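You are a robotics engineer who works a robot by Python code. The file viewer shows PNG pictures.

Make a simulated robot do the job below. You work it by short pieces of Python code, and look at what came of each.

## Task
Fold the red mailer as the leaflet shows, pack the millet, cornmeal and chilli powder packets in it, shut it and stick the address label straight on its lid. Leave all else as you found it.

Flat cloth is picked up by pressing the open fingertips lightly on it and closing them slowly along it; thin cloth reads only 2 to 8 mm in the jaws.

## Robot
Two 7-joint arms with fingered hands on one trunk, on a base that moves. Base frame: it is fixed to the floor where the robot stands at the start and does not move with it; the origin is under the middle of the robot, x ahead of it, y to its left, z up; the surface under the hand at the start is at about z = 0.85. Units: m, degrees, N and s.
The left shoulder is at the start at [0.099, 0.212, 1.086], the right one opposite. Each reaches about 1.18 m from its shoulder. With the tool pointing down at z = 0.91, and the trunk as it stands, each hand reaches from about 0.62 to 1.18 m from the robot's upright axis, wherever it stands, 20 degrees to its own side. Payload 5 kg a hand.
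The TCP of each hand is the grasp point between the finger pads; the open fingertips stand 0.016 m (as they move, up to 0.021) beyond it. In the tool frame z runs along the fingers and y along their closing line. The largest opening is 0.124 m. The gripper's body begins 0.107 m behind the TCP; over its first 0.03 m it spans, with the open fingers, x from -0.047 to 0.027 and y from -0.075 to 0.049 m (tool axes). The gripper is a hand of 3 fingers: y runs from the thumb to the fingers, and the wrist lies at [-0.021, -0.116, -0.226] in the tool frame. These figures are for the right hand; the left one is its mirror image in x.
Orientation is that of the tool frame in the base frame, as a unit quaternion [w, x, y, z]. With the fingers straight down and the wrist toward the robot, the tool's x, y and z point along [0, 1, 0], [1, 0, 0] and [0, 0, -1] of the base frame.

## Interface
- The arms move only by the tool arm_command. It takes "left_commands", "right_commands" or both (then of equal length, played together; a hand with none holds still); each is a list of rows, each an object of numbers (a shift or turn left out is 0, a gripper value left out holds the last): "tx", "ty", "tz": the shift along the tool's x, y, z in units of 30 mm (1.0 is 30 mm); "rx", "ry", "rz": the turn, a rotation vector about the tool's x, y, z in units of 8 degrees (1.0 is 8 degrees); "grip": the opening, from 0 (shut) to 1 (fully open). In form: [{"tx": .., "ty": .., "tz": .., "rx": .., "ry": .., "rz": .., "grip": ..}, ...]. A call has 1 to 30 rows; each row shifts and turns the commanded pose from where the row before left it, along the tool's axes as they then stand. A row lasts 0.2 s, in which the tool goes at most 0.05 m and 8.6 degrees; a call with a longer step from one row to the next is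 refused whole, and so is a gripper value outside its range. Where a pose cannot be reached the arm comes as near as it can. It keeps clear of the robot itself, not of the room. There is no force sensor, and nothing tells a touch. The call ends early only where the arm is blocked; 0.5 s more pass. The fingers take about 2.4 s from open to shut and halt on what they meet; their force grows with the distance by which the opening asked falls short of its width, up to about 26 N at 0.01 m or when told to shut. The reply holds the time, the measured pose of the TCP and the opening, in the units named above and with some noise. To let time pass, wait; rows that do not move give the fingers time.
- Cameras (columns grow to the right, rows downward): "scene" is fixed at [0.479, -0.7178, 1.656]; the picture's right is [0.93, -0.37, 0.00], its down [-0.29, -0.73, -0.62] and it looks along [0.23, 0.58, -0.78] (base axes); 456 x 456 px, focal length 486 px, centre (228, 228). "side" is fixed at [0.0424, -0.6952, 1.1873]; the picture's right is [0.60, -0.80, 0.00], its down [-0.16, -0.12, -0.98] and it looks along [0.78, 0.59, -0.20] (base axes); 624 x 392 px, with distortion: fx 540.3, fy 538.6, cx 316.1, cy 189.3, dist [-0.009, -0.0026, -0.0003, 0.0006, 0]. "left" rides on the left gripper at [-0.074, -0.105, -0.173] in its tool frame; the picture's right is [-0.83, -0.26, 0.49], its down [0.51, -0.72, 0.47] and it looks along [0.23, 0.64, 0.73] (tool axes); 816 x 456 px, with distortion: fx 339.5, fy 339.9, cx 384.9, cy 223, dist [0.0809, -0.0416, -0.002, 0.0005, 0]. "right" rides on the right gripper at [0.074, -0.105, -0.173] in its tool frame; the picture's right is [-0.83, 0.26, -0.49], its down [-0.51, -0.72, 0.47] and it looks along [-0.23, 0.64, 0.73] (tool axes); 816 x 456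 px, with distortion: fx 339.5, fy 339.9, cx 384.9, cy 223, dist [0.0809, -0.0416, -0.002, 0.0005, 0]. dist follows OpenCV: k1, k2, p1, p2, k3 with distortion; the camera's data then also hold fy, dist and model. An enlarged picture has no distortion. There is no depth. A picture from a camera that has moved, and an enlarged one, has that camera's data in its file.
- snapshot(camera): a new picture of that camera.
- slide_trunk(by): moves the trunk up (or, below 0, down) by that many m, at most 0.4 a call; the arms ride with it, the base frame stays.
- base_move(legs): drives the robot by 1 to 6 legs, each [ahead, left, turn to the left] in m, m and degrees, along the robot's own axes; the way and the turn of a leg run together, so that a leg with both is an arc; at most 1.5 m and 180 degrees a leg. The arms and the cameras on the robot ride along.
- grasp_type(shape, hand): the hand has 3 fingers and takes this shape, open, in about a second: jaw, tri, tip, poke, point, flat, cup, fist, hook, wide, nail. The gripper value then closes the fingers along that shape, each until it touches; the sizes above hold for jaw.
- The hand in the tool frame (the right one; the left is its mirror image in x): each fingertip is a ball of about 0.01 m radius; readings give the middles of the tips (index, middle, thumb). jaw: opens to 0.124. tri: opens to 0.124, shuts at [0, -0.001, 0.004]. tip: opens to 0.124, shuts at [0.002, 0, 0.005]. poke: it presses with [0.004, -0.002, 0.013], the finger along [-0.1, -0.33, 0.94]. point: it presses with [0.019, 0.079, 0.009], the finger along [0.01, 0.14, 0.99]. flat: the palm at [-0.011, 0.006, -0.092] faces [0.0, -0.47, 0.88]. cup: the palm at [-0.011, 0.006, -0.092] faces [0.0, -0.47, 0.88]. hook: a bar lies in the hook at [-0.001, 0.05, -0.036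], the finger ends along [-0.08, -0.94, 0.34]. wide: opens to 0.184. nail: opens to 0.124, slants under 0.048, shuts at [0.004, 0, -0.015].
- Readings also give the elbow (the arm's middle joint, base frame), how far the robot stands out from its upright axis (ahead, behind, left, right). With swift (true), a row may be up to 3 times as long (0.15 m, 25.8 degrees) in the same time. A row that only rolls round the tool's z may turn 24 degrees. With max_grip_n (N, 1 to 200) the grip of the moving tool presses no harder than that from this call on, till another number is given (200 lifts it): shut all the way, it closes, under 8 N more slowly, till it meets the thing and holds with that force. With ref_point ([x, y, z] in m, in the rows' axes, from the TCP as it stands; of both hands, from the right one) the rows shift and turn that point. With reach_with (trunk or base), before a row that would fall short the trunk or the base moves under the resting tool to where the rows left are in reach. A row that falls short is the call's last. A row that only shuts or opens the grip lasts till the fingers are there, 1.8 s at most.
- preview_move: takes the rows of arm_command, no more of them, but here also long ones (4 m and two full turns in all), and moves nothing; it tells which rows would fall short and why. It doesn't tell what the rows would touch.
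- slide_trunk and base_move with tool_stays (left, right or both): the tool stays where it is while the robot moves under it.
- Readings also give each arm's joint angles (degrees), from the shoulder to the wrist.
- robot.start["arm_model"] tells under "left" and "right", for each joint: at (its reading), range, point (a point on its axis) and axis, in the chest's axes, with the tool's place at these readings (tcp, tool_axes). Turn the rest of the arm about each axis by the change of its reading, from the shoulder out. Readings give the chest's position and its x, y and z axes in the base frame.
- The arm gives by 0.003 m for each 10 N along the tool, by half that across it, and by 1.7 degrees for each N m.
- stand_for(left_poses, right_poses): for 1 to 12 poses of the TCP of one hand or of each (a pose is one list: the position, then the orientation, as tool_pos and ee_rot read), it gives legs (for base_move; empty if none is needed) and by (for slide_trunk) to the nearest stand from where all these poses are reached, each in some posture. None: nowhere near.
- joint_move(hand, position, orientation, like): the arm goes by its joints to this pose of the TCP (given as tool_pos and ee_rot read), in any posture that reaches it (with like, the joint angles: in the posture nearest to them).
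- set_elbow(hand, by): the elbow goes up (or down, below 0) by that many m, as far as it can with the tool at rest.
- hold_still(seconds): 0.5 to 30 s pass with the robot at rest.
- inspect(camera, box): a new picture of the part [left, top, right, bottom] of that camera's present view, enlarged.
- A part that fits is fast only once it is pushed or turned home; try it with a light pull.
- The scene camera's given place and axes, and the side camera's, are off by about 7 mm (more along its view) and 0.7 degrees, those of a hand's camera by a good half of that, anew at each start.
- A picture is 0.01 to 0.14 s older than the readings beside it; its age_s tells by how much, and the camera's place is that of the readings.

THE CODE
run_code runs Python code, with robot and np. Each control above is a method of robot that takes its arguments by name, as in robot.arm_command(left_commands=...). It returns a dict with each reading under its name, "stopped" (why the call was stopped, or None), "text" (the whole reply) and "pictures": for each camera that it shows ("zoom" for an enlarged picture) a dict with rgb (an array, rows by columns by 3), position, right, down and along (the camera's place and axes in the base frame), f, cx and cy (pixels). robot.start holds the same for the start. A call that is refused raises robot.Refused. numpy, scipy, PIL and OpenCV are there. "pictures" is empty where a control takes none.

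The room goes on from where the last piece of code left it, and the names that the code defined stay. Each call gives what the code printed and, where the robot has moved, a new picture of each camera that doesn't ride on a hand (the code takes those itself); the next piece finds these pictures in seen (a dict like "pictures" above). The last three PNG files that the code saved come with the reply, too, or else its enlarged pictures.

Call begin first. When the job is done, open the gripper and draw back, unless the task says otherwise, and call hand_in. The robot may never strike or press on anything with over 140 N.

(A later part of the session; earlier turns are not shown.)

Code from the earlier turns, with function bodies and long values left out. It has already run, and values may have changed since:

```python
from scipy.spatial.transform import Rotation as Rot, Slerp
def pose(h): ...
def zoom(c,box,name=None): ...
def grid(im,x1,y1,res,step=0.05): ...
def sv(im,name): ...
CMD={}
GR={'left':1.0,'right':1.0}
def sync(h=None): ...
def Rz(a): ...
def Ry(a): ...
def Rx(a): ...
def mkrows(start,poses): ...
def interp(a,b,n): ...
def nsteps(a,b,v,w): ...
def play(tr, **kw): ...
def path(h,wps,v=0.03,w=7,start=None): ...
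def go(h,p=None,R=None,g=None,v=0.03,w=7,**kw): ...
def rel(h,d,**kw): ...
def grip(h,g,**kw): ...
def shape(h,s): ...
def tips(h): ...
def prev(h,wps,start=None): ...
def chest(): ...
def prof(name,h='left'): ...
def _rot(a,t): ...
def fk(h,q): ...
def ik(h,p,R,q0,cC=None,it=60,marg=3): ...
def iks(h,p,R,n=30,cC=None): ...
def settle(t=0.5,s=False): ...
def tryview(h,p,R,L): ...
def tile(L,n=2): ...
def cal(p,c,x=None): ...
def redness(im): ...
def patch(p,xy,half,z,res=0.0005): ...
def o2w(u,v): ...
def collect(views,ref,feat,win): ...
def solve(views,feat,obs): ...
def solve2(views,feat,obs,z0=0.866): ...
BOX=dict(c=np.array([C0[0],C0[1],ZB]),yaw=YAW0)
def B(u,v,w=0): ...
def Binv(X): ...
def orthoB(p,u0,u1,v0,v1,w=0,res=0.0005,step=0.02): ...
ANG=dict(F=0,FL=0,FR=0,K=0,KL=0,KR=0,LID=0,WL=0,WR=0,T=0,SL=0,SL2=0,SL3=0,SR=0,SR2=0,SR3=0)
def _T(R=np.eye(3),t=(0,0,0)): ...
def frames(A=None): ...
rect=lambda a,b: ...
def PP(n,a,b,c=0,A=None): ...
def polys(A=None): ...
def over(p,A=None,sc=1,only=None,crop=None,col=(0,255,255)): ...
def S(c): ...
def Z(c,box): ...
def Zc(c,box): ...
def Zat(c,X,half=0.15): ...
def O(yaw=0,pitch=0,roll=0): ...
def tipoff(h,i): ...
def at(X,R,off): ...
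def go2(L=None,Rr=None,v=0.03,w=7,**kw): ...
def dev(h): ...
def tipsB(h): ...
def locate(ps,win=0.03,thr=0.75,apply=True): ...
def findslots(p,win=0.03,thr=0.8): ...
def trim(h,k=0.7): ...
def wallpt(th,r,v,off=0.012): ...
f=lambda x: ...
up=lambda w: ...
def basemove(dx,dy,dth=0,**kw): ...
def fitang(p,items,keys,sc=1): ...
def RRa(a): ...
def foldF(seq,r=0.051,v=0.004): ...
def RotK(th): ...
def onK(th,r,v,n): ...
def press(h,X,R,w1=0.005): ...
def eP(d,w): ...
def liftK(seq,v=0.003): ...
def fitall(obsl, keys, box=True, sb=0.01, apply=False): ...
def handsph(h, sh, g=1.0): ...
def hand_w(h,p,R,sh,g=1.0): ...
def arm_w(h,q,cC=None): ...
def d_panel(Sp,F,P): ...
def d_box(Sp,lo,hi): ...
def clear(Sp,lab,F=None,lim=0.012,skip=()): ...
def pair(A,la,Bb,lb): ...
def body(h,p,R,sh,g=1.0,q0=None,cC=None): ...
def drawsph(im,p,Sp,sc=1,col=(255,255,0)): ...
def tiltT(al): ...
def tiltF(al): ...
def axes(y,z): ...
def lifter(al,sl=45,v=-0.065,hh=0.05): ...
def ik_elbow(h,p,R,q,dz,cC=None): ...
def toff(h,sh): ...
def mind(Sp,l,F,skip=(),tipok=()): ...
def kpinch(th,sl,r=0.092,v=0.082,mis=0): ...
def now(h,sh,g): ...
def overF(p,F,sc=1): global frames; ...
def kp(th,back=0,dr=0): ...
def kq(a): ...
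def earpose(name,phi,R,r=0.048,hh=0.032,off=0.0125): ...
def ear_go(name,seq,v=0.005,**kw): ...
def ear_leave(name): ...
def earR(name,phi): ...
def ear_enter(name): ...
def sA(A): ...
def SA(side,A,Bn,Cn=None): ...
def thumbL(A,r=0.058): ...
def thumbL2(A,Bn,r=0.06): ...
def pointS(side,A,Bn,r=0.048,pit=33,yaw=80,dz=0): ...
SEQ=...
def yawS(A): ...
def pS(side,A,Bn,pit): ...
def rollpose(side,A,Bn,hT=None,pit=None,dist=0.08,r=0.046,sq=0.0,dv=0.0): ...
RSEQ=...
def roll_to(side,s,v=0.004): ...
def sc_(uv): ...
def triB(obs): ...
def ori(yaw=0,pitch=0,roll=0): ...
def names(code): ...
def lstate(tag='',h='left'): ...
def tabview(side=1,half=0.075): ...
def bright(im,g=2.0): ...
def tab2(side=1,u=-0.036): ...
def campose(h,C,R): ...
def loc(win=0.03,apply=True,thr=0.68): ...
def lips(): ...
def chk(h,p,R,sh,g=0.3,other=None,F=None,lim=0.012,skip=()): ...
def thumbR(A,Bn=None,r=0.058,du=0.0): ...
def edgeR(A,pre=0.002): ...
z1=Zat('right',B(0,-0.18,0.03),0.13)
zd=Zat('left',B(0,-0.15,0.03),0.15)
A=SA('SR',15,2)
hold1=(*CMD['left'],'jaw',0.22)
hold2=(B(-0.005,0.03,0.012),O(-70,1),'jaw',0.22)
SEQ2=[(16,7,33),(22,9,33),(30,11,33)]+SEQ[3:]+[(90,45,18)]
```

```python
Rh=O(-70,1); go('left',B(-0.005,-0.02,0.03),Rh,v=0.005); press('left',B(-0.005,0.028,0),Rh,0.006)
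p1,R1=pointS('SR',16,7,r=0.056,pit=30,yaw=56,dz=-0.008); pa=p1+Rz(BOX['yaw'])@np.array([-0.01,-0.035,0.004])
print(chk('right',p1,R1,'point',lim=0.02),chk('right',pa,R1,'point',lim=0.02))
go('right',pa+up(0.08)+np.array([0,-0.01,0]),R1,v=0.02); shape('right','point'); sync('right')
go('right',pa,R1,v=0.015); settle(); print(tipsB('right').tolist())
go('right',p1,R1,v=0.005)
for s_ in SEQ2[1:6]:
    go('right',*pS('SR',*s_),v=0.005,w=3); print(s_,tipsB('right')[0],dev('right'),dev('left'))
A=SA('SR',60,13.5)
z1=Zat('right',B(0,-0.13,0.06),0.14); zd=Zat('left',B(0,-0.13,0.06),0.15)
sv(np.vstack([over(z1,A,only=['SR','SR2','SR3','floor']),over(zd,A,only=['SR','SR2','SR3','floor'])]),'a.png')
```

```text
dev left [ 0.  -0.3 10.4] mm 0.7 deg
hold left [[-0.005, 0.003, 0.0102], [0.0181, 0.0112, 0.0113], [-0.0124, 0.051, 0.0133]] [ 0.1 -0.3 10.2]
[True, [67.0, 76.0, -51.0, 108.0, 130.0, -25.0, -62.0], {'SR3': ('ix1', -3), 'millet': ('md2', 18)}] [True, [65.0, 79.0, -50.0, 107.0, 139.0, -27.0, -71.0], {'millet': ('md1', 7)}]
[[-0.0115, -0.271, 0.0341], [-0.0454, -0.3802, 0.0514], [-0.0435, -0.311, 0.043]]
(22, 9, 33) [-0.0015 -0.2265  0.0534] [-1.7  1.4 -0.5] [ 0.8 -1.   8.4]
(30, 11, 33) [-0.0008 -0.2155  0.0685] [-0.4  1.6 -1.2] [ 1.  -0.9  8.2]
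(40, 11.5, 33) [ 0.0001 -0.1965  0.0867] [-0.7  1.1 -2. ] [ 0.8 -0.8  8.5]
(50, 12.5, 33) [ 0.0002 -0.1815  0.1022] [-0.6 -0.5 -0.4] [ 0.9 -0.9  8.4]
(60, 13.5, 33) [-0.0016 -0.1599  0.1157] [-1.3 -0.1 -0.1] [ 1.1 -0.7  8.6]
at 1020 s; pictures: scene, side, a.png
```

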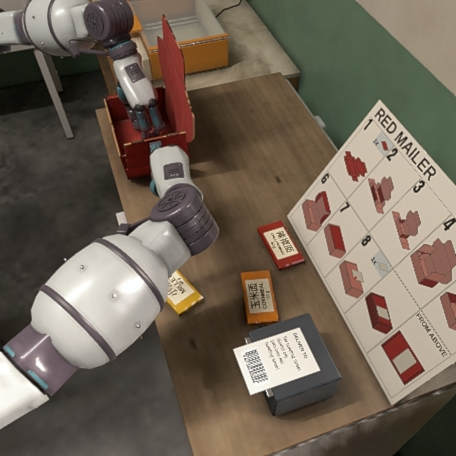

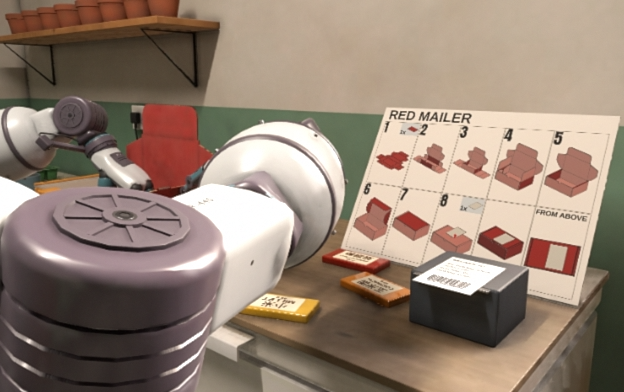

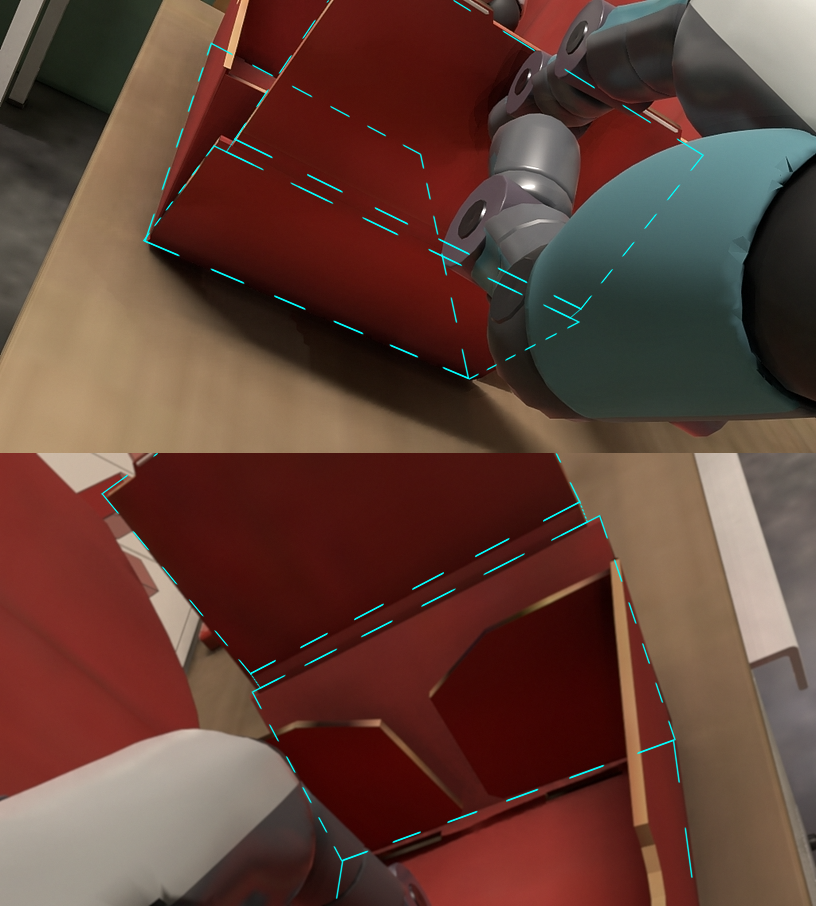

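```python
for s_ in SEQ2[6:]:
    go('right',*pS('SR',*s_),v=0.005,w=3); print(s_,tipsB('right')[0],dev('right'),dev('left'))
settle(1)
A=SA('SR',90,45)
z1=Zat('right',B(0,-0.10,0.06),0.12); zd=Zat('left',B(0,-0.09,0.05),0.13)
sv(np.vstack([over(z1,A,only=['SR','SR2','SR3','floor']),over(zd,A,only=['SR','SR2','SR3','floor'])]),'a.png')
```

```text
(70, 14.5, 33) [ 0.0005 -0.138   0.1214] [-0.3  1.2 -0.6] [ 0.8 -0.8  8.4]
(80, 15.5, 32) [-0.0013 -0.1126  0.1267] [-1.1  0.8  0.1] [-0.4  0.7  8.8]
  dev right [-1.7  1.5  1.1] mm 0.4 deg
(90, 17, 30) [-0.0024 -0.0889  0.1257] [-1.7  1.5  1.1] [0.2 1.2 9.1]
(90, 24, 27) [-0.0014 -0.0768  0.1207] [-1.9  0.2 -0.4] [-0.4 -0.5  9. ]
(90, 32, 24) [-0.0007 -0.0663  0.1096] [-0.6 -0.4 -0.4] [-0.5 -0.2  9.4]
(90, 40, 20) [-0.0008 -0.0593  0.0992] [-1.3 -0.5  1.8] [ 0.3 -0.6  9.8]
(90, 45, 18) [ 0.0002 -0.0557  0.0897] [-0.2 -0.2  0.4] [ 0.5 -0.7  9.4]
at 1030 s; pictures: scene, side, a.png
```

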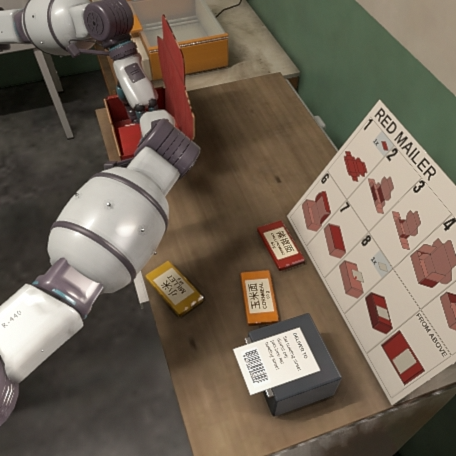

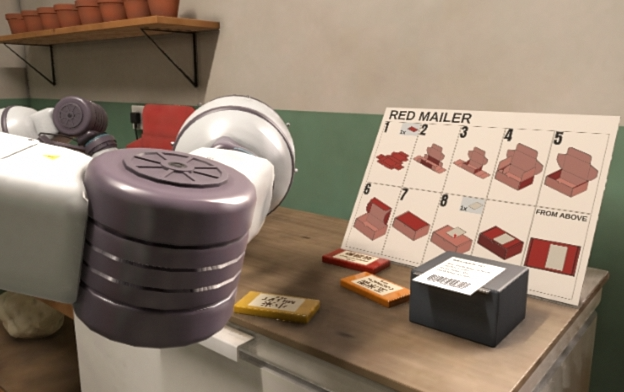

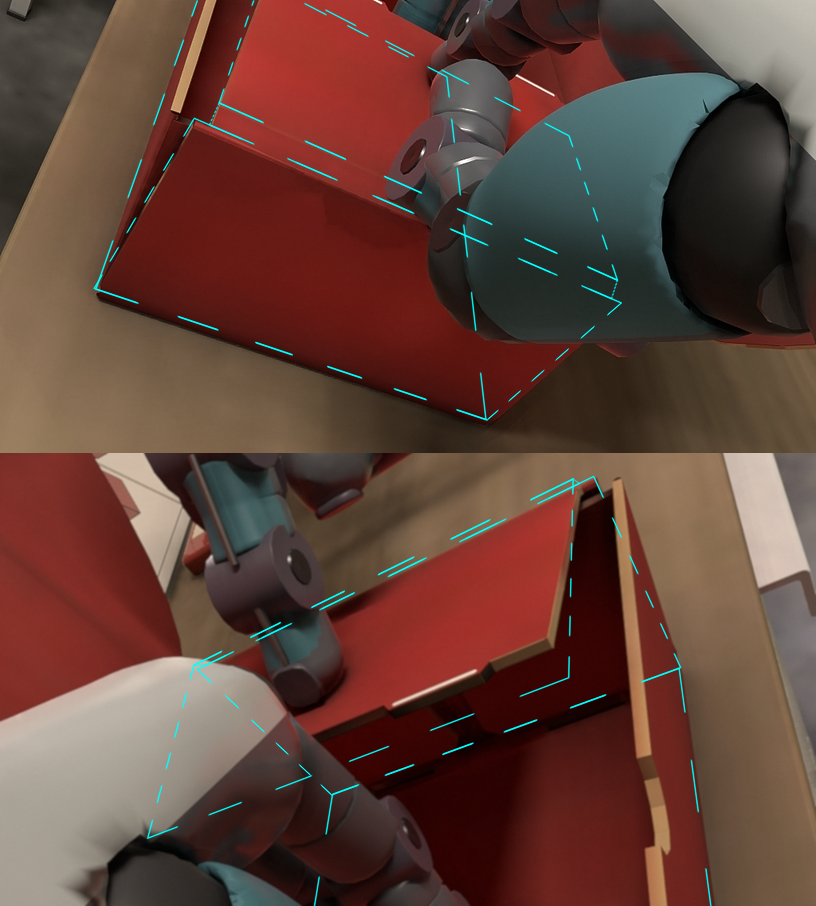

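```python
for s_ in [(88,32,24),(80,28,27),(70,24,30),(58,19,30),(50,15,30)]: go('right',*pS('SR',*s_),v=0.006,w=3)
go('right',CMD['right'][0]+Rz(BOX['yaw'])@np.array([0,-0.03,0.03]),v=0.015); settle()
A=SA('SR',62,22)
z1=Zat('right',B(0,-0.13,0.06),0.14); zd=Zat('left',B(0,-0.12,0.06),0.15)
sv(np.vstack([over(z1,A,only=['SR','SR2','SR3','floor']),over(zd,A,only=['SR','SR2','SR3','floor'])]),'a.png')
hold2=(*CMD['left'],'jaw',0.22)
for s_ in RSEQ:
    p,R,g,pt=rollpose('SR',**s_); print(s_,round(g,2),round(pt),chk('right',p,R,'jaw',g,hold2,F=frames(SA('SR',s_['A'],s_['Bn'])),lim=0.015,skip=('SR','SR2','SR3','FR','KR')))
```

```text
{'A': 52, 'Bn': 20, 'pit': 42} 0.49 42 [True, [81.0, 57.0, -50.0, 91.0, 145.0, -62.0, -79.0], {}, ('ixT', 'ix0', 132)]
{'A': 62, 'Bn': 24, 'pit': 42} 0.49 42 [True, [82.0, 56.0, -51.0, 93.0, 143.0, -60.0, -76.0], {}, ('ixT', 'ix0', 106)]
{'A': 75, 'Bn': 30, 'pit': 42} 0.49 42 [True, [83.0, 53.0, -52.0, 94.0, 141.0, -57.0, -74.0], {}, ('ixT', 'ix0', 69)]
{'A': 86, 'Bn': 36, 'pit': 42} 0.49 42 [True, [83.0, 51.0, -53.0, 94.0, 139.0, -55.0, -73.0], {}, ('ixT', 'ix0', 40)]
{'A': 90, 'Bn': 41, 'hT': 0.047} 0.46 39 [True, [85.0, 50.0, -54.0, 95.0, 134.0, -54.0, -70.0], {}, ('ixT', 'ix0', 28)]
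{'A': 90, 'Bn': 47, 'hT': 0.047} 0.43 31 [True, [89.0, 50.0, -58.0, 96.0, 126.0, -55.0, -62.0], {}, ('md1', 'ix0', 23)]
{'A': 90, 'Bn': 54, 'hT': 0.047} 0.4 22 [True, [94.0, 50.0, -62.0, 97.0, 118.0, -58.0, -54.0], {}, ('md1', 'md0', 17)]
{'A': 90, 'Bn': 61, 'hT': 0.045} 0.36 14 [True, [98.0, 48.0, -66.0, 97.0, 111.0, -61.0, -48.0], {}, ('md1', 'md0', 14)]
{'A': 90, 'Bn': 68, 'hT': 0.042} 0.31 7 [True, [101.0, 47.0, -68.0, 98.0, 106.0, -64.0, -43.0], {}, ('md0', 'md0', 11)]
{'A': 90, 'Bn': 75, 'hT': 0.038} 0.25 2 [True, [103.0, 46.0, -70.0, 98.0, 102.0, -67.0, -40.0], {}, ('md0', 'md0', 11)]
{'A': 90, 'Bn': 82, 'hT': 0.033} 0.17 -2 [True, [104.0, 45.0, -72.0, 97.0, 100.0, -69.0, -39.0], {}, ('md0', 'md0', 14)]
{'A': 90, 'Bn': 90, 'hT': 0.03} 0.08 -8 [True, [106.0, 44.0, -74.0, 97.0, 96.0, -73.0, -36.0], {}, ('md0', 'md0', 18)]
at 1038 s; pictures: scene, side, a.png
```

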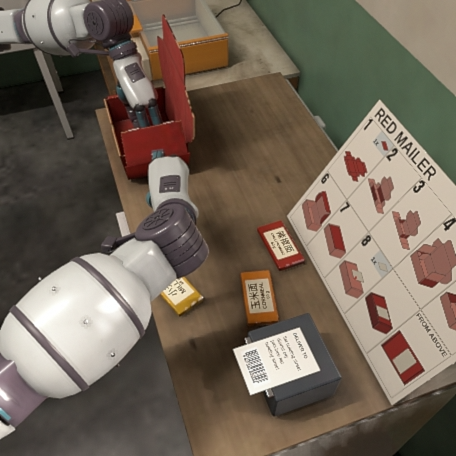

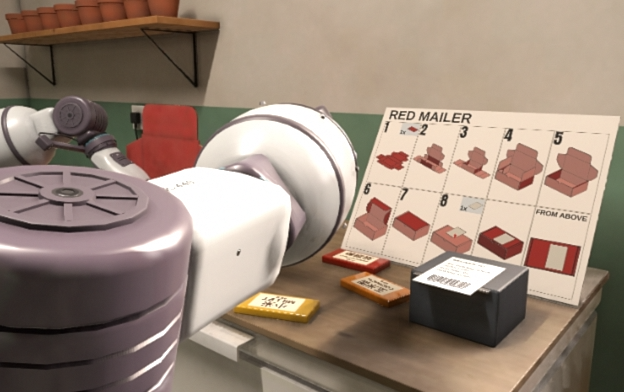

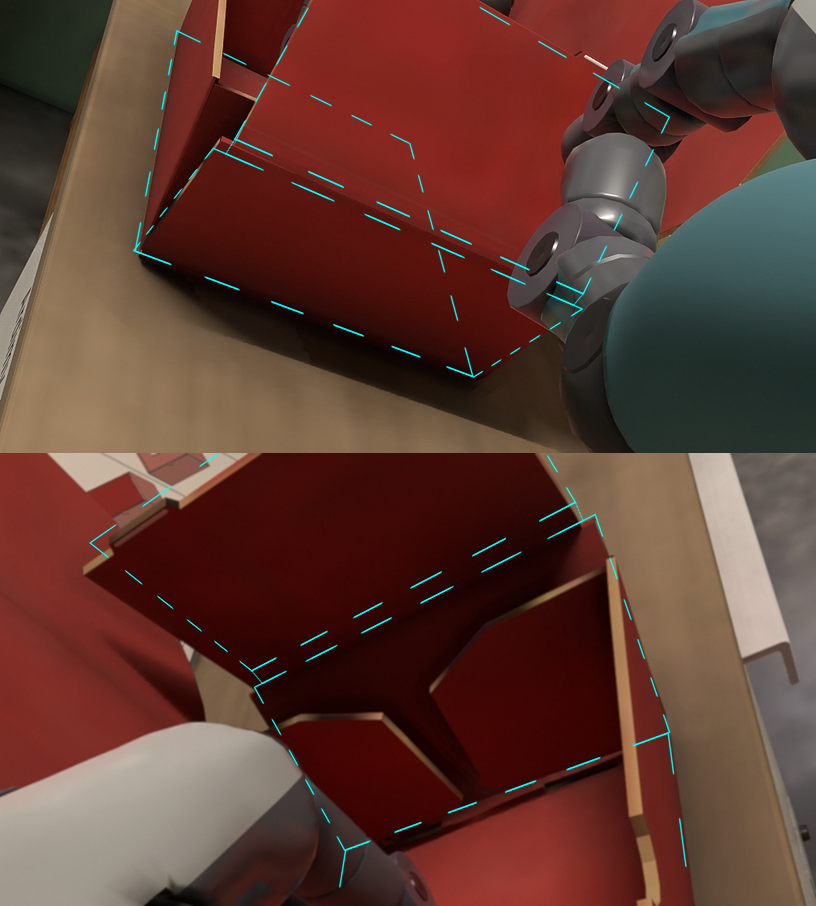

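```python
ANG.update(SA('SR',63,24))
p,R,g,pt=rollpose('SR',**RSEQ[0]); out=Rz(BOX['yaw'])@np.array([0,-0.035,0.02])
go('right',CMD['right'][0]+Rz(BOX['yaw'])@np.array([0,-0.02,0.04]),v=0.02); shape('right','jaw'); grip('right',g,max_grip_n=200); GR['right']=g; sync('right')
print(chk('right',p+out,R,'jaw',g,lim=0.02))
go('right',p+out+up(0.02),R,v=0.015,w=5); go('right',p+out*0.3,R,v=0.01)
for s_ in RSEQ[:9]:
    roll_to('SR',s_)
settle(); lstate('','right'); print(dev('left'))
A=SA('SR',90,68)
z1=Zat('right',B(0,-0.10,0.04),0.12); zd=Zat('left',B(-0.02,-0.08,0.04),0.12)
sv(np.vstack([over(z1,A,only=['SR','SR2','F','floor']),over(zd,A,only=['SR','SR2','SR3','floor'])]),'a.png')
```

```text
dev right [-3.2  1.1  1.1] mm 0.6 deg
[True, [82.0, 60.0, -50.0, 90.0, 147.0, -65.0, -79.0], {}]
  dev right [ 3.4  0.3 -0.7] mm 0.6 deg
  dev right [ 2.3 -0.2 -0.9] mm 0.4 deg
  dev right [ 2.3 -0.9 -1. ] mm 0.4 deg
{'A': 52, 'Bn': 20, 'pit': 42} 0.49 0.0602 [ 2.3 -0.9 -1. ]
  dev right [ 3.  -0.9 -2.1] mm 0.4 deg
{'A': 62, 'Bn': 24, 'pit': 42} 0.49 0.0602 [ 3.  -0.9 -2.1]
  dev right [ 2.1 -1.8 -1.8] mm 0.4 deg
{'A': 75, 'Bn': 30, 'pit': 42} 0.49 0.0603 [ 2.1 -1.8 -1.8]
  dev right [ 2.8 -0.2 -0.8] mm 0.5 deg
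{'A': 86, 'Bn': 36, 'pit': 42} 0.49 0.0602 [ 2.8 -0.2 -0.8]
  dev right [ 2.3 -0.3  1. ] mm 0.6 deg
{'A': 90, 'Bn': 41, 'hT': 0.047} 0.46 0.0551 [ 2.3 -0.3  1. ]
{'A': 90, 'Bn': 47, 'hT': 0.047} 0.43 0.0541 [ 2.3  0.1 -0.2]
  dev right [ 2.5 -0.2  0.2] mm 0.4 deg
{'A': 90, 'Bn': 54, 'hT': 0.047} 0.4 0.049 [ 2.5 -0.2  0.2]
  dev right [ 2.7 -0.2 -1.6] mm 0.3 deg
{'A': 90, 'Bn': 61, 'hT': 0.045} 0.36 0.0459 [ 2.7 -0.2 -1.6]
  dev right [ 4.  -1.7 -0.6] mm 0.2 deg
{'A': 90, 'Bn': 68, 'hT': 0.042} 0.31 0.0363 [ 4.  -1.7 -0.6]
 open 0.0338 [[-66.4, 47.4], [-64.0, 47.3], [-119.4, 42.4]] dev [ 4.  -1.8 -0.5]
[ 0.5 -0.6  9.7]
at 1059 s; pictures: scene, side, a.png
```

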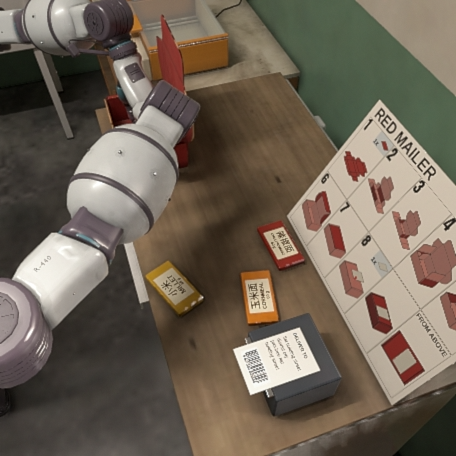

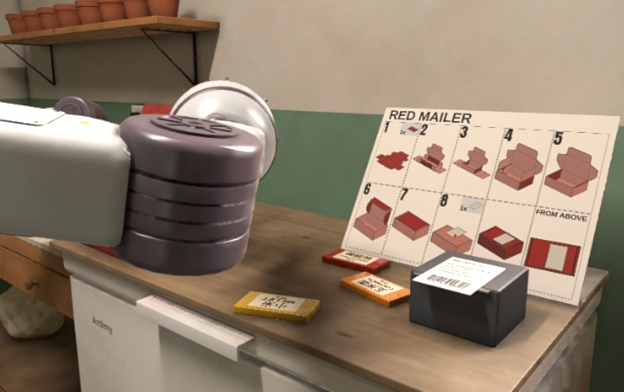

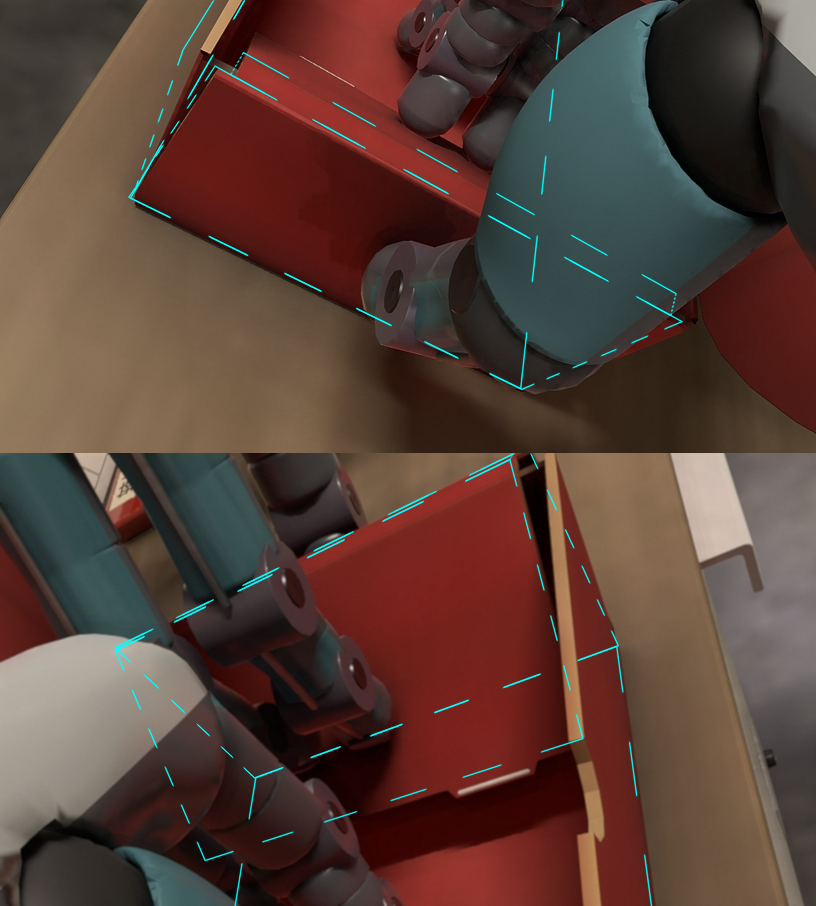

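```python
roll_to('SR',RSEQ[9]); settle(); lstate('75','right')
go('right',B(-0.006,-0.095,0.027),O(90,-2),v=0.003,w=2); settle(); lstate('lower','right')
grip('right',0.27); lstate('ease','right')
seg=path('right',[(B(-0.006,-0.105,0.025),O(90,-2))],v=0.001); seg=[seg[0]+(0.0,)]+seg[1:]; play({'right':seg}); GR['right']=0
settle(1.5); lstate('shut','right'); print(dev('left'))
z1=Zat('right',B(-0.05,-0.10,0.06),0.06); zd=Zat('left',B(-0.03,-0.10,0.02),0.07)
sv(np.vstack([np.asarray(z1['rgb']),bright(zd['rgb'],1.8)]).astype(np.uint8),'a.png')
```

```text
dev right [ 2.5 -0.5  0.6] mm 0.3 deg
{'A': 90, 'Bn': 75, 'hT': 0.038} 0.25 0.032 [ 2.5 -0.5  0.6]
75 open 0.0271 [[-72.4, 38.6], [-71.7, 37.9], [-118.1, 39.9]] dev [ 2.4 -0.8  0.3]
  dev right [ 3.4 -0.3 -1.7] mm 0.4 deg
lower open 0.0302 [[-69.4, 18.3], [-68.2, 19.3], [-121.1, 22.5]] dev [ 3.3 -0.4 -1.6]
ease open 0.0342 [[-68.5, 19.2], [-68.4, 19.1], [-123.8, 21.8]] dev [ 3.3 -0.6 -1.8]
  dev right [ 3.1 -1.6 -2.5] mm 0.4 deg
shut open 0.0149 [[-91.7, 19.2], [-91.4, 19.3], [-115.6, 20.8]] dev [ 2.9 -1.5 -2.4]
[ 0.6 -0.5  9.5]
at 1068 s; pictures: scene, side, a.png
```

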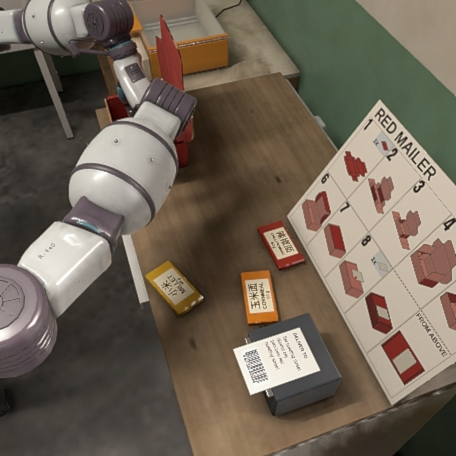

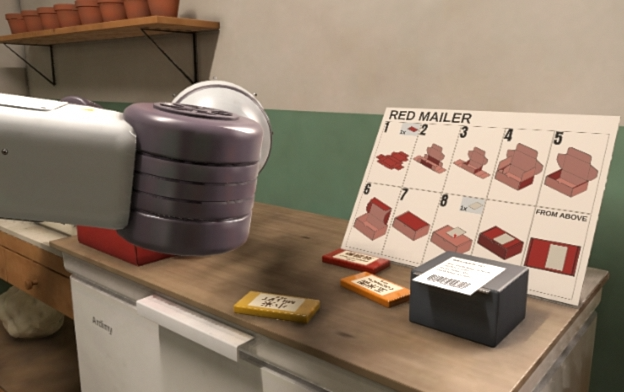

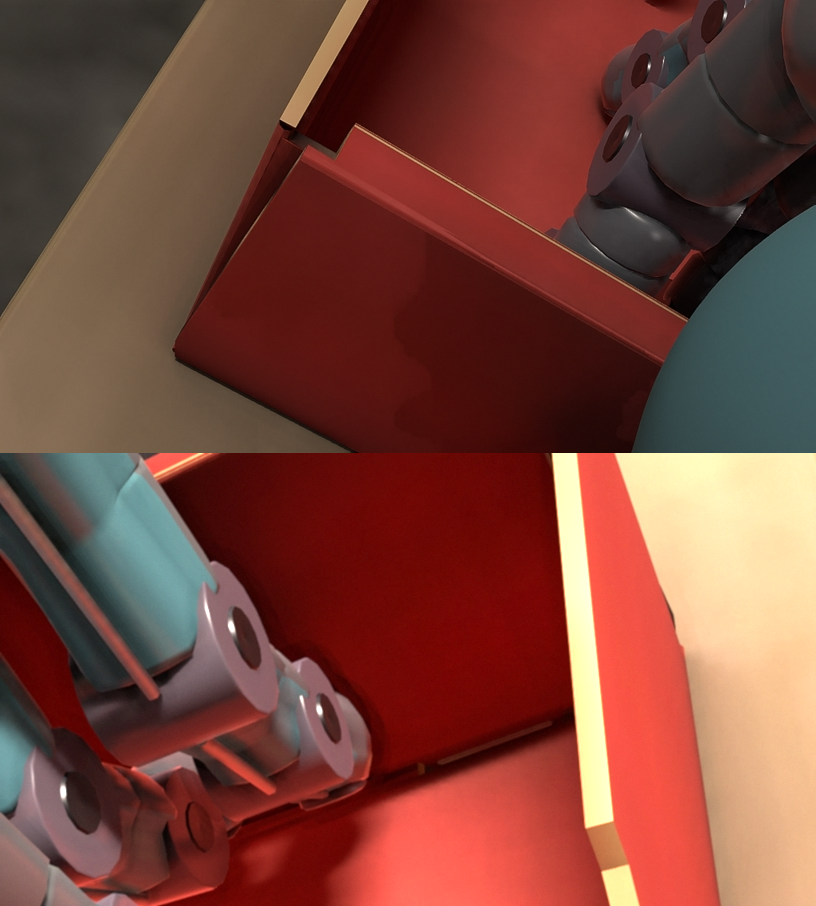

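```python
ANG.update(SA('SR',90,72,108))
go('right',CMD['right'][0]+up(-0.004),v=0.002)
go('left',B(-0.005,0.028,0.03),v=0.005); go('left',B(-0.02,0.035,0.13),v=0.02); go('left',B(-0.09,0.07,0.14),O(-40,6),v=0.03)
shape('left','point'); sync('left'); offL=toff('left','point'); RpL=O(-28,6)
for X_ in [B(-0.07,0.0,0.13),B(-0.08,-0.09,0.115),B(-0.046,-0.101,0.088),B(-0.046,-0.101,0.075)]:
    print(chk('left',at(X_,RpL,offL),RpL,'point',1,(*pose('right'),'jaw',0.1),lim=0.012))
go('left',at(B(-0.07,0.0,0.13),RpL,offL),RpL,v=0.03); go('left',at(B(-0.075,-0.09,0.115),RpL,offL),RpL,v=0.02); settle()
lstate('','right')
z1=Zat('right',B(-0.06,-0.105,0.07),0.045); z2=Zat('left',B(-0.066,-0.105,0.07),0.045); sv(tile([z1,z2],1),'a.png')
```

```text
dev right [ 2.9 -1.2  1.2] mm 0.4 deg
[True, [89.0, 45.0, -50.0, 133.0, 53.0, -85.0, 41.0], {}, ('ixT', 'ix0', 63)]
[True, [91.0, 33.0, -57.0, 132.0, 45.0, -90.0, 48.0], {}, ('ixT', 'palm', 41)]
[True, [89.0, 32.0, -58.0, 127.0, 43.0, -87.0, 45.0], {'FR': ('ixT', 10), 'SR': ('ixT', 7), 'SR2': ('ixT', 2), 'SR3': ('ixT', 4)}, ('ix1', 'palm', 15)]
[True, [88.0, 32.0, -59.0, 127.0, 41.0, -86.0, 45.0], {'FR': ('ixT', -2), 'SR': ('ixT', -2), 'SR2': ('ixT', -10), 'SR3': ('ixT', -9)}, ('ixT', 'ix0', 17)]
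 open 0.0146 [[-92.0, 19.8], [-91.3, 20.9], [-115.5, 21.7]] dev [ 1.7 -0.9  2.2]
at 1078 s; pictures: scene, side, a.png
```

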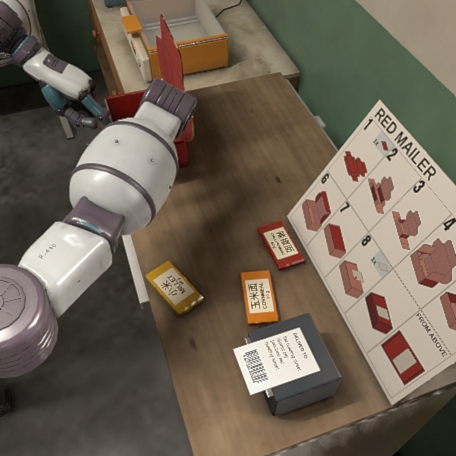

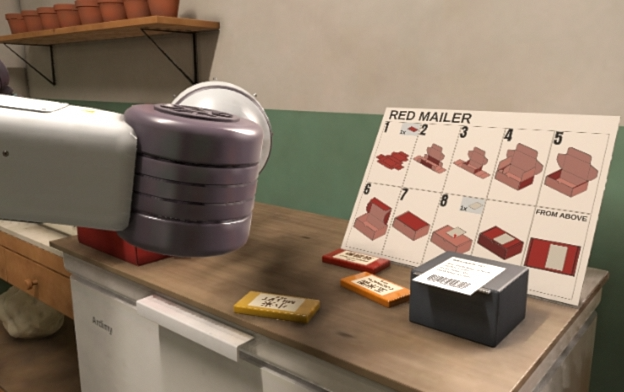

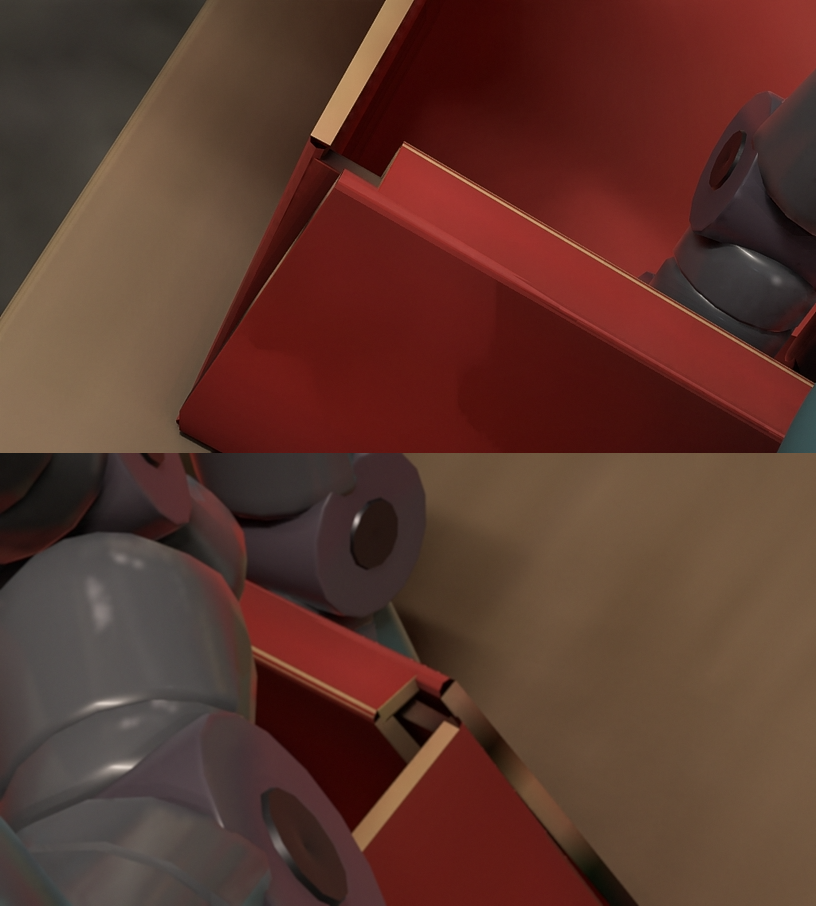

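```python
X,e=triB([(z1,(404,145)),(z2,(377,262))]); print(X,e)
ucL,vcL=X[0]+0.019,X[1]-0.0003
go('left',at(B(ucL,vcL,0.09),RpL,offL),RpL,v=0.008); settle(); print(tipsB('left')[0].tolist(),dev('left'))
for w_ in [0.076,0.066,0.056]:
    ok=go('left',at(B(ucL,vcL,w_),RpL,offL),RpL,v=0.002); settle()
    print(w_,ok,tipsB('left')[0].tolist(),dev('left')); lstate('','right')
    if not ok: break
za=Zat('left',B(-0.066,-0.105,0.07),0.04)
p,R=CMD['right']; ax=Rz(BOX['yaw'])@np.array([1,0,0.]); piv=p+R@np.array([0,0.0,0.004]); pRs,RRs=p.copy(),R.copy()
for a_ in [6,12]:
    Q=Rot.from_rotvec(-ax*np.radians(a_)).as_matrix()
    go('right',piv+Q@(pRs-piv)+up(-0.002*a_/6),Q@RRs,v=0.002,w=1.5); settle(); lstate(str(a_),'right'); print(pose('right')[1][:,2].round(2),dev('left'),tipsB('left')[0].tolist())
zb=Zat('left',B(-0.066,-0.105,0.07),0.04); sv(tile([za,zb],1),'a.png'); sv(tile([Zat('right',B(-0.05,-0.105,0.07),0.045)],1),'b.png')
```

```text
[-0.0655 -0.0984  0.0722] [1.4 1.4]
[-0.0468, -0.1006, 0.0892] [-0.8 -1.6 -0.5]
  dev left [ 0.6 -1.8  2.2] mm 0.4 deg
0.076 True [-0.0442, -0.1009, 0.08] [ 1.  -1.9  1.9]
 open 0.0144 [[-90.7, 18.4], [-90.0, 19.5], [-114.2, 20.4]] dev [3.  0.3 0.9]
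  dev left [ 0.5 -4.   7.6] mm 2.1 deg
0.066 True [-0.0454, -0.1032, 0.0773] [ 0.5 -4.2  8. ]
 open 0.0155 [[-90.9, 18.3], [-90.1, 19.5], [-114.3, 20.3]] dev [2.7 0.2 0.8]
  dev left [ 1.6 -2.7 13.9] mm 3.8 deg
0.056 True [-0.0427, -0.102, 0.0775] [ 1.2 -2.7 14.2]
 open 0.0155 [[-90.9, 18.3], [-90.1, 19.5], [-114.3, 20.3]] dev [2.6 0.2 0.8]
  dev right [ 3.4 -0.5  3.5] mm 0.4 deg
6 open 0.0127 [[-91.9, 18.1], [-92.5, 18.9], [-116.5, 20.6]] dev [ 3.4 -0.5  3.5]
[-0.01 -0.14 -0.99] [ 0.9 -3.8 14.5] [-0.0453, -0.102, 0.0764]
  dev right [4.7 1.9 5.9] mm 0.3 deg
12 open 0.0136 [[-90.8, 16.3], [-89.4, 19.2], [-114.4, 22.5]] dev [4.7 1.9 5.9]
[-0.02 -0.24 -0.97] [ 1.4 -4.2 14.3] [-0.0447, -0.1022, 0.0761]
at 1090 s; pictures: scene, side, a.png, b.png
```

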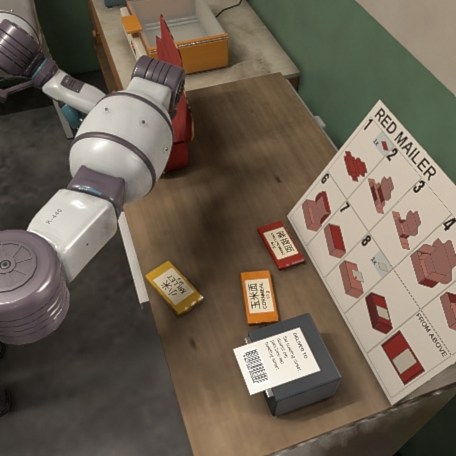

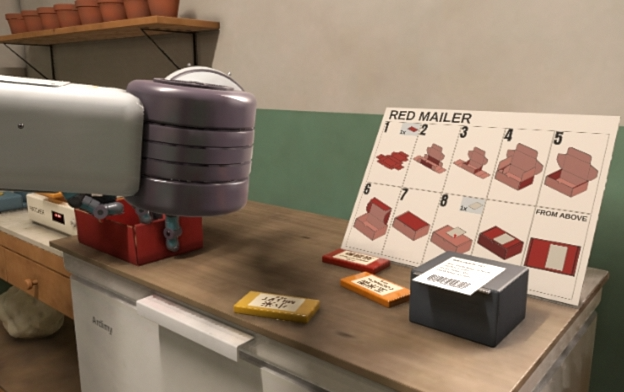

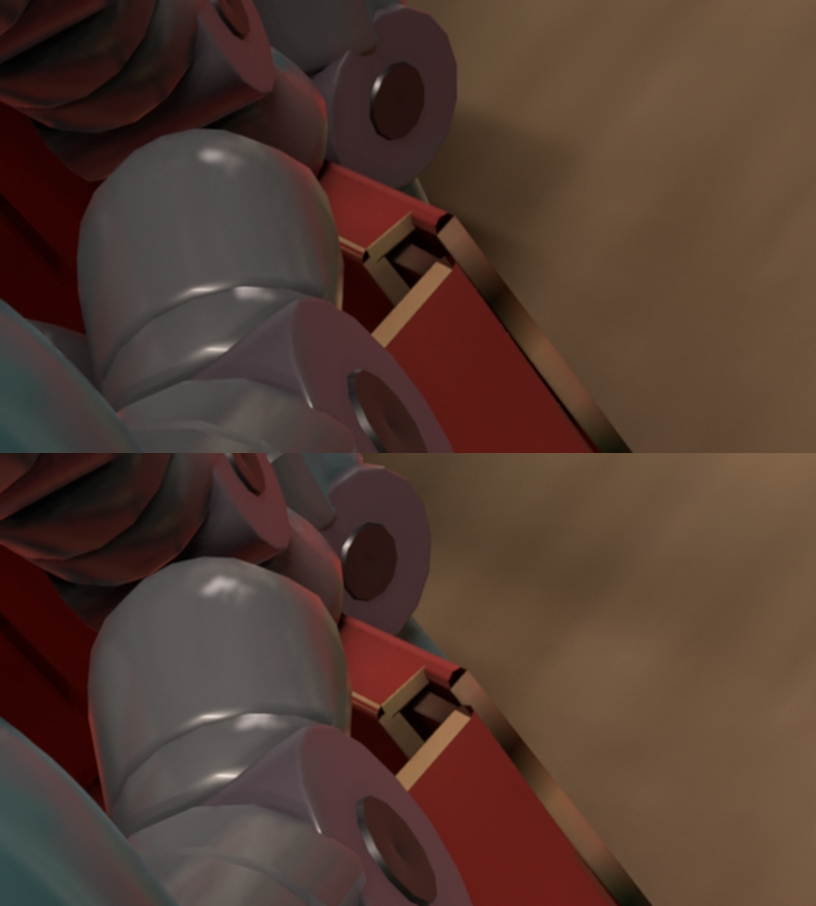

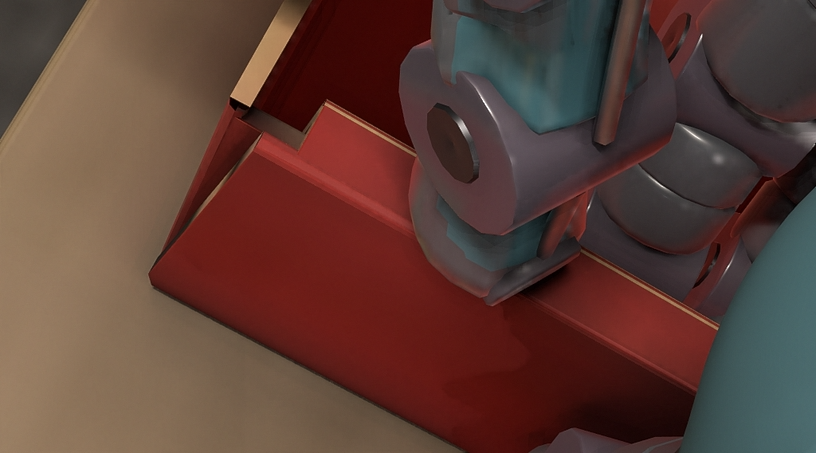

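```python
for w_ in [0.050,0.045]:
    ok=go('left',at(B(ucL,vcL+0.002,w_),RpL,offL),RpL,v=0.002); settle()
    print(w_,ok,tipsB('left')[0].tolist(),dev('left')); lstate('','right')
    if not ok: break
za=Zat('left',B(-0.066,-0.105,0.07),0.04)
grip('right',0.16); settle(); go('right',CMD['right'][0]+up(0.012),v=0.003); settle(1.5); lstate('eased','right'); print(tipsB('left')[0].tolist(),dev('left'))
zb=Zat('left',B(-0.066,-0.105,0.07),0.04); sv(tile([za,zb],1),'a.png')
```

```text
dev left [ 0.4 -2.7 18.4] mm 5.1 deg
0.05 True [-0.0449, -0.0993, 0.0756] [ 0.2 -2.8 18.3]
 open 0.013 [[-90.7, 17.0], [-90.0, 17.4], [-114.7, 22.4]] dev [4.9 1.6 5.8]
  dev left [ 0.9 -4.2 21.8] mm 5.8 deg
0.045 True [-0.0447, -0.1, 0.0752] [ 1.3 -4.2 21.9]
 open 0.013 [[-90.9, 16.9], [-90.2, 17.3], [-115.1, 23.4]] dev [4.8 1.4 5.7]
  dev right [ 2.4 -0.4 -0.9] mm 0.2 deg
eased open 0.0171 [[-91.5, 21.4], [-91.8, 23.2], [-119.6, 29.8]] dev [ 2.3 -0.7 -0.9]
[-0.0468, -0.1011, 0.075] [ 0.3 -5.2 21.4]
at 1098 s; pictures: scene, side, a.png
```

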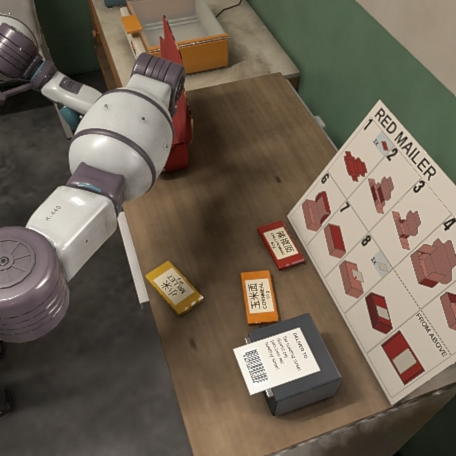

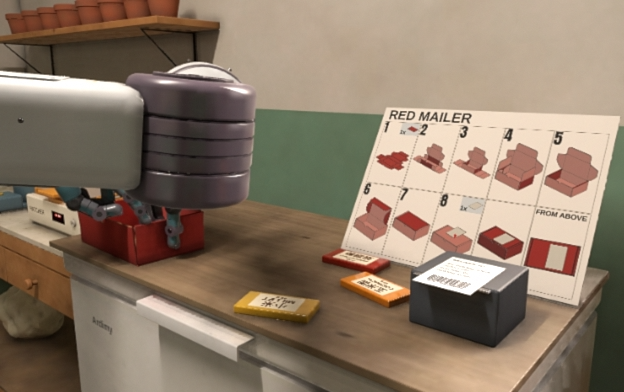

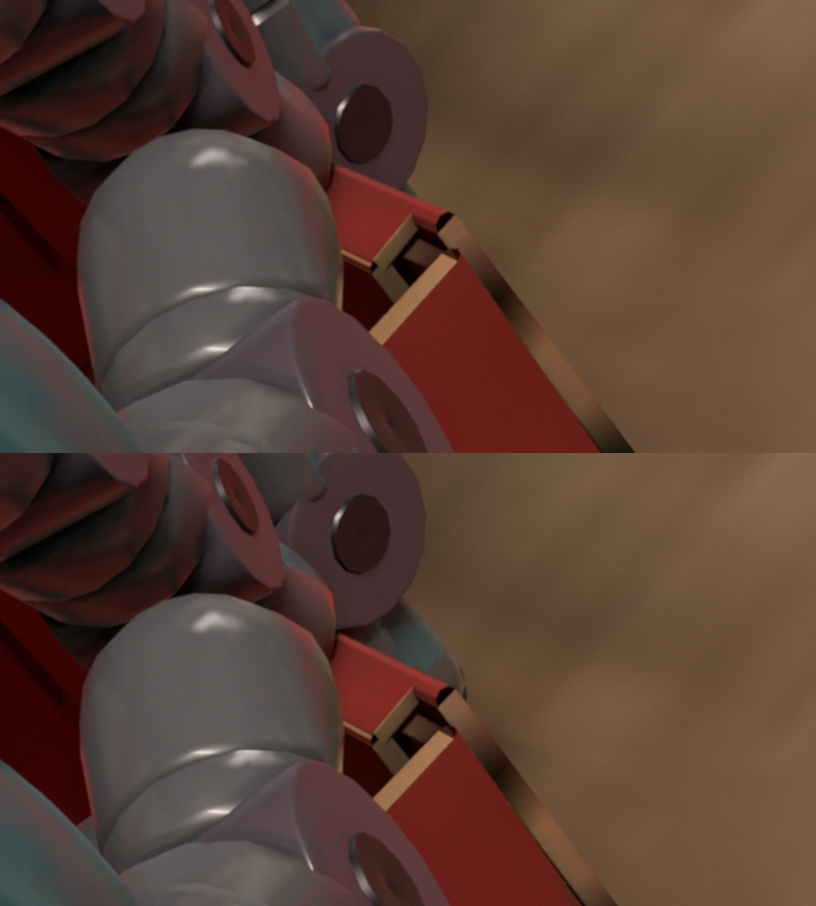

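```python
grip('right',0.3); settle(); lstate('open','right')
go('left',at(B(ucL,vcL,0.07),RpL,offL),RpL,v=0.003); go('left',at(B(ucL,vcL,0.095),RpL,offL),RpL,v=0.003); settle()
za=Zat('left',B(-0.066,-0.105,0.07),0.04)
go('left',at(B(-0.08,-0.02,0.135),RpL,offL),RpL,v=0.02); go('left',B(-0.03,0.06,0.125),O(-60,8),v=0.03); settle()
zb=Zat('left',B(-0.02,-0.10,0.01),0.08); sv(np.vstack([np.asarray(za['rgb']),bright(zb['rgb'],2.2)]).astype(np.uint8),'a.png')
```

```text
open open 0.0371 [[-78.9, 14.9], [-78.8, 15.0], [-133.3, 30.5]] dev [ 2.5 -1.  -2.3]
  dev left [ 2.7 -4.7  8.2] mm 2.1 deg
  dev left [ 0.6 -2.4  0.5] mm 0.2 deg
at 1108 s; pictures: scene, side, a.png
```

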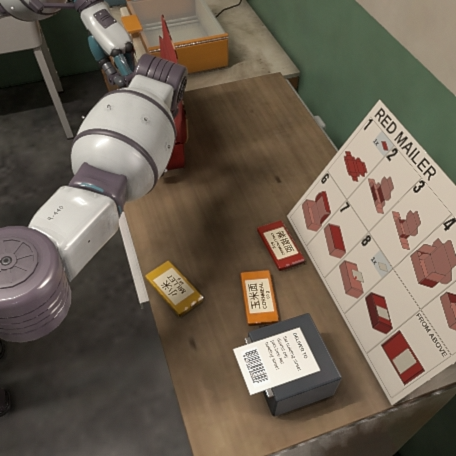

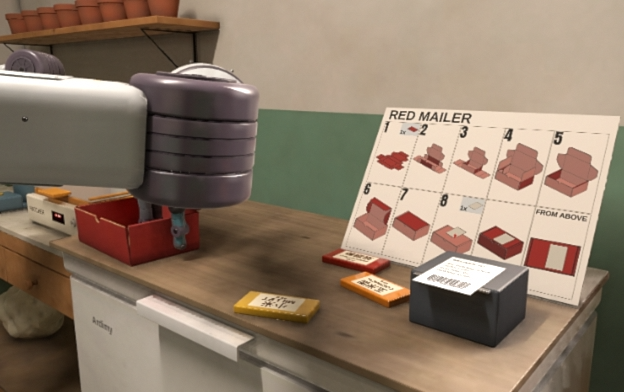

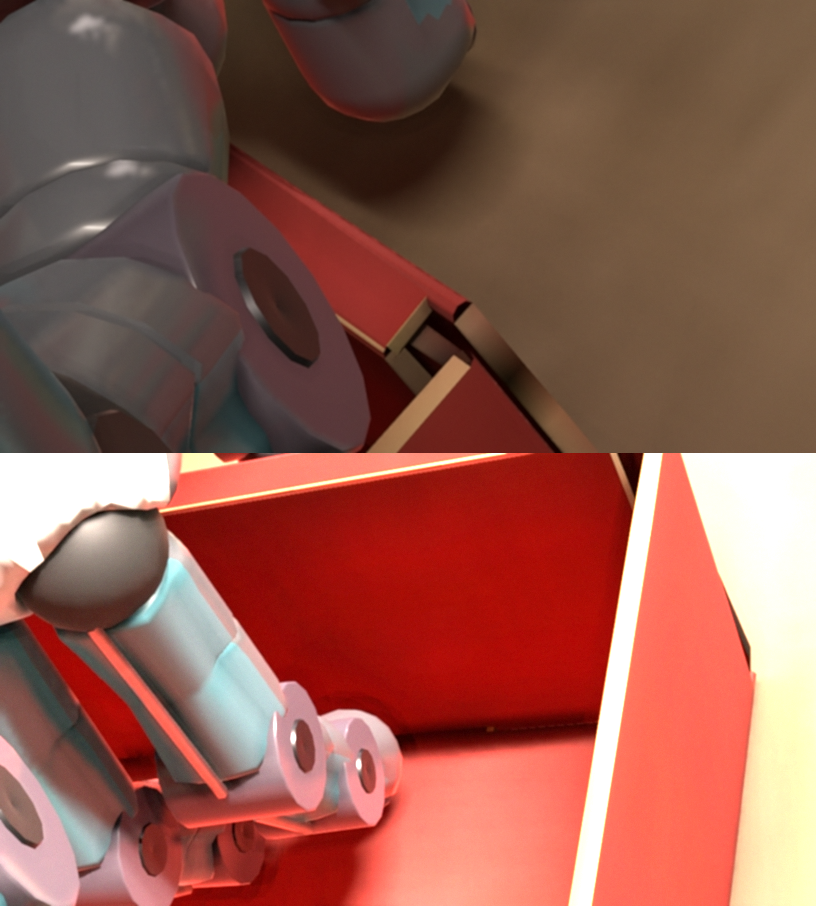

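```python
ANG.update(SA('SR',90,90,90))
go('right',B(-0.006,-0.103,0.04),O(90,-4),v=0.005,w=3); go('right',B(-0.006,-0.105,0.13),O(90,0),v=0.02)
go('right',B(-0.05,-0.14,0.15),O(65,8),v=0.03); settle(); sync()
zb=Zat('left',B(0,-0.10,0.03),0.10); zc=Zat('right',B(0,0.10,0.03),0.10)
sv(np.vstack([bright(zb['rgb'],1.8),bright(zc['rgb'],1.8)]),'a.png')
pl=S('left'); pr=S('right'); sv(np.vstack([over(pl,None,only=['F','K','SL','SR','SL3','SR3']),over(pr,None,only=['F','K','SL','SR','SL3','SR3'])]),'b.png')
```

```text
dev right [ 3.1 -0.2 -1. ] mm 0.5 deg
  dev right [ 2.4 -1.   1.3] mm 0.3 deg
at 1113 s; pictures: scene, side, a.png, b.png
```

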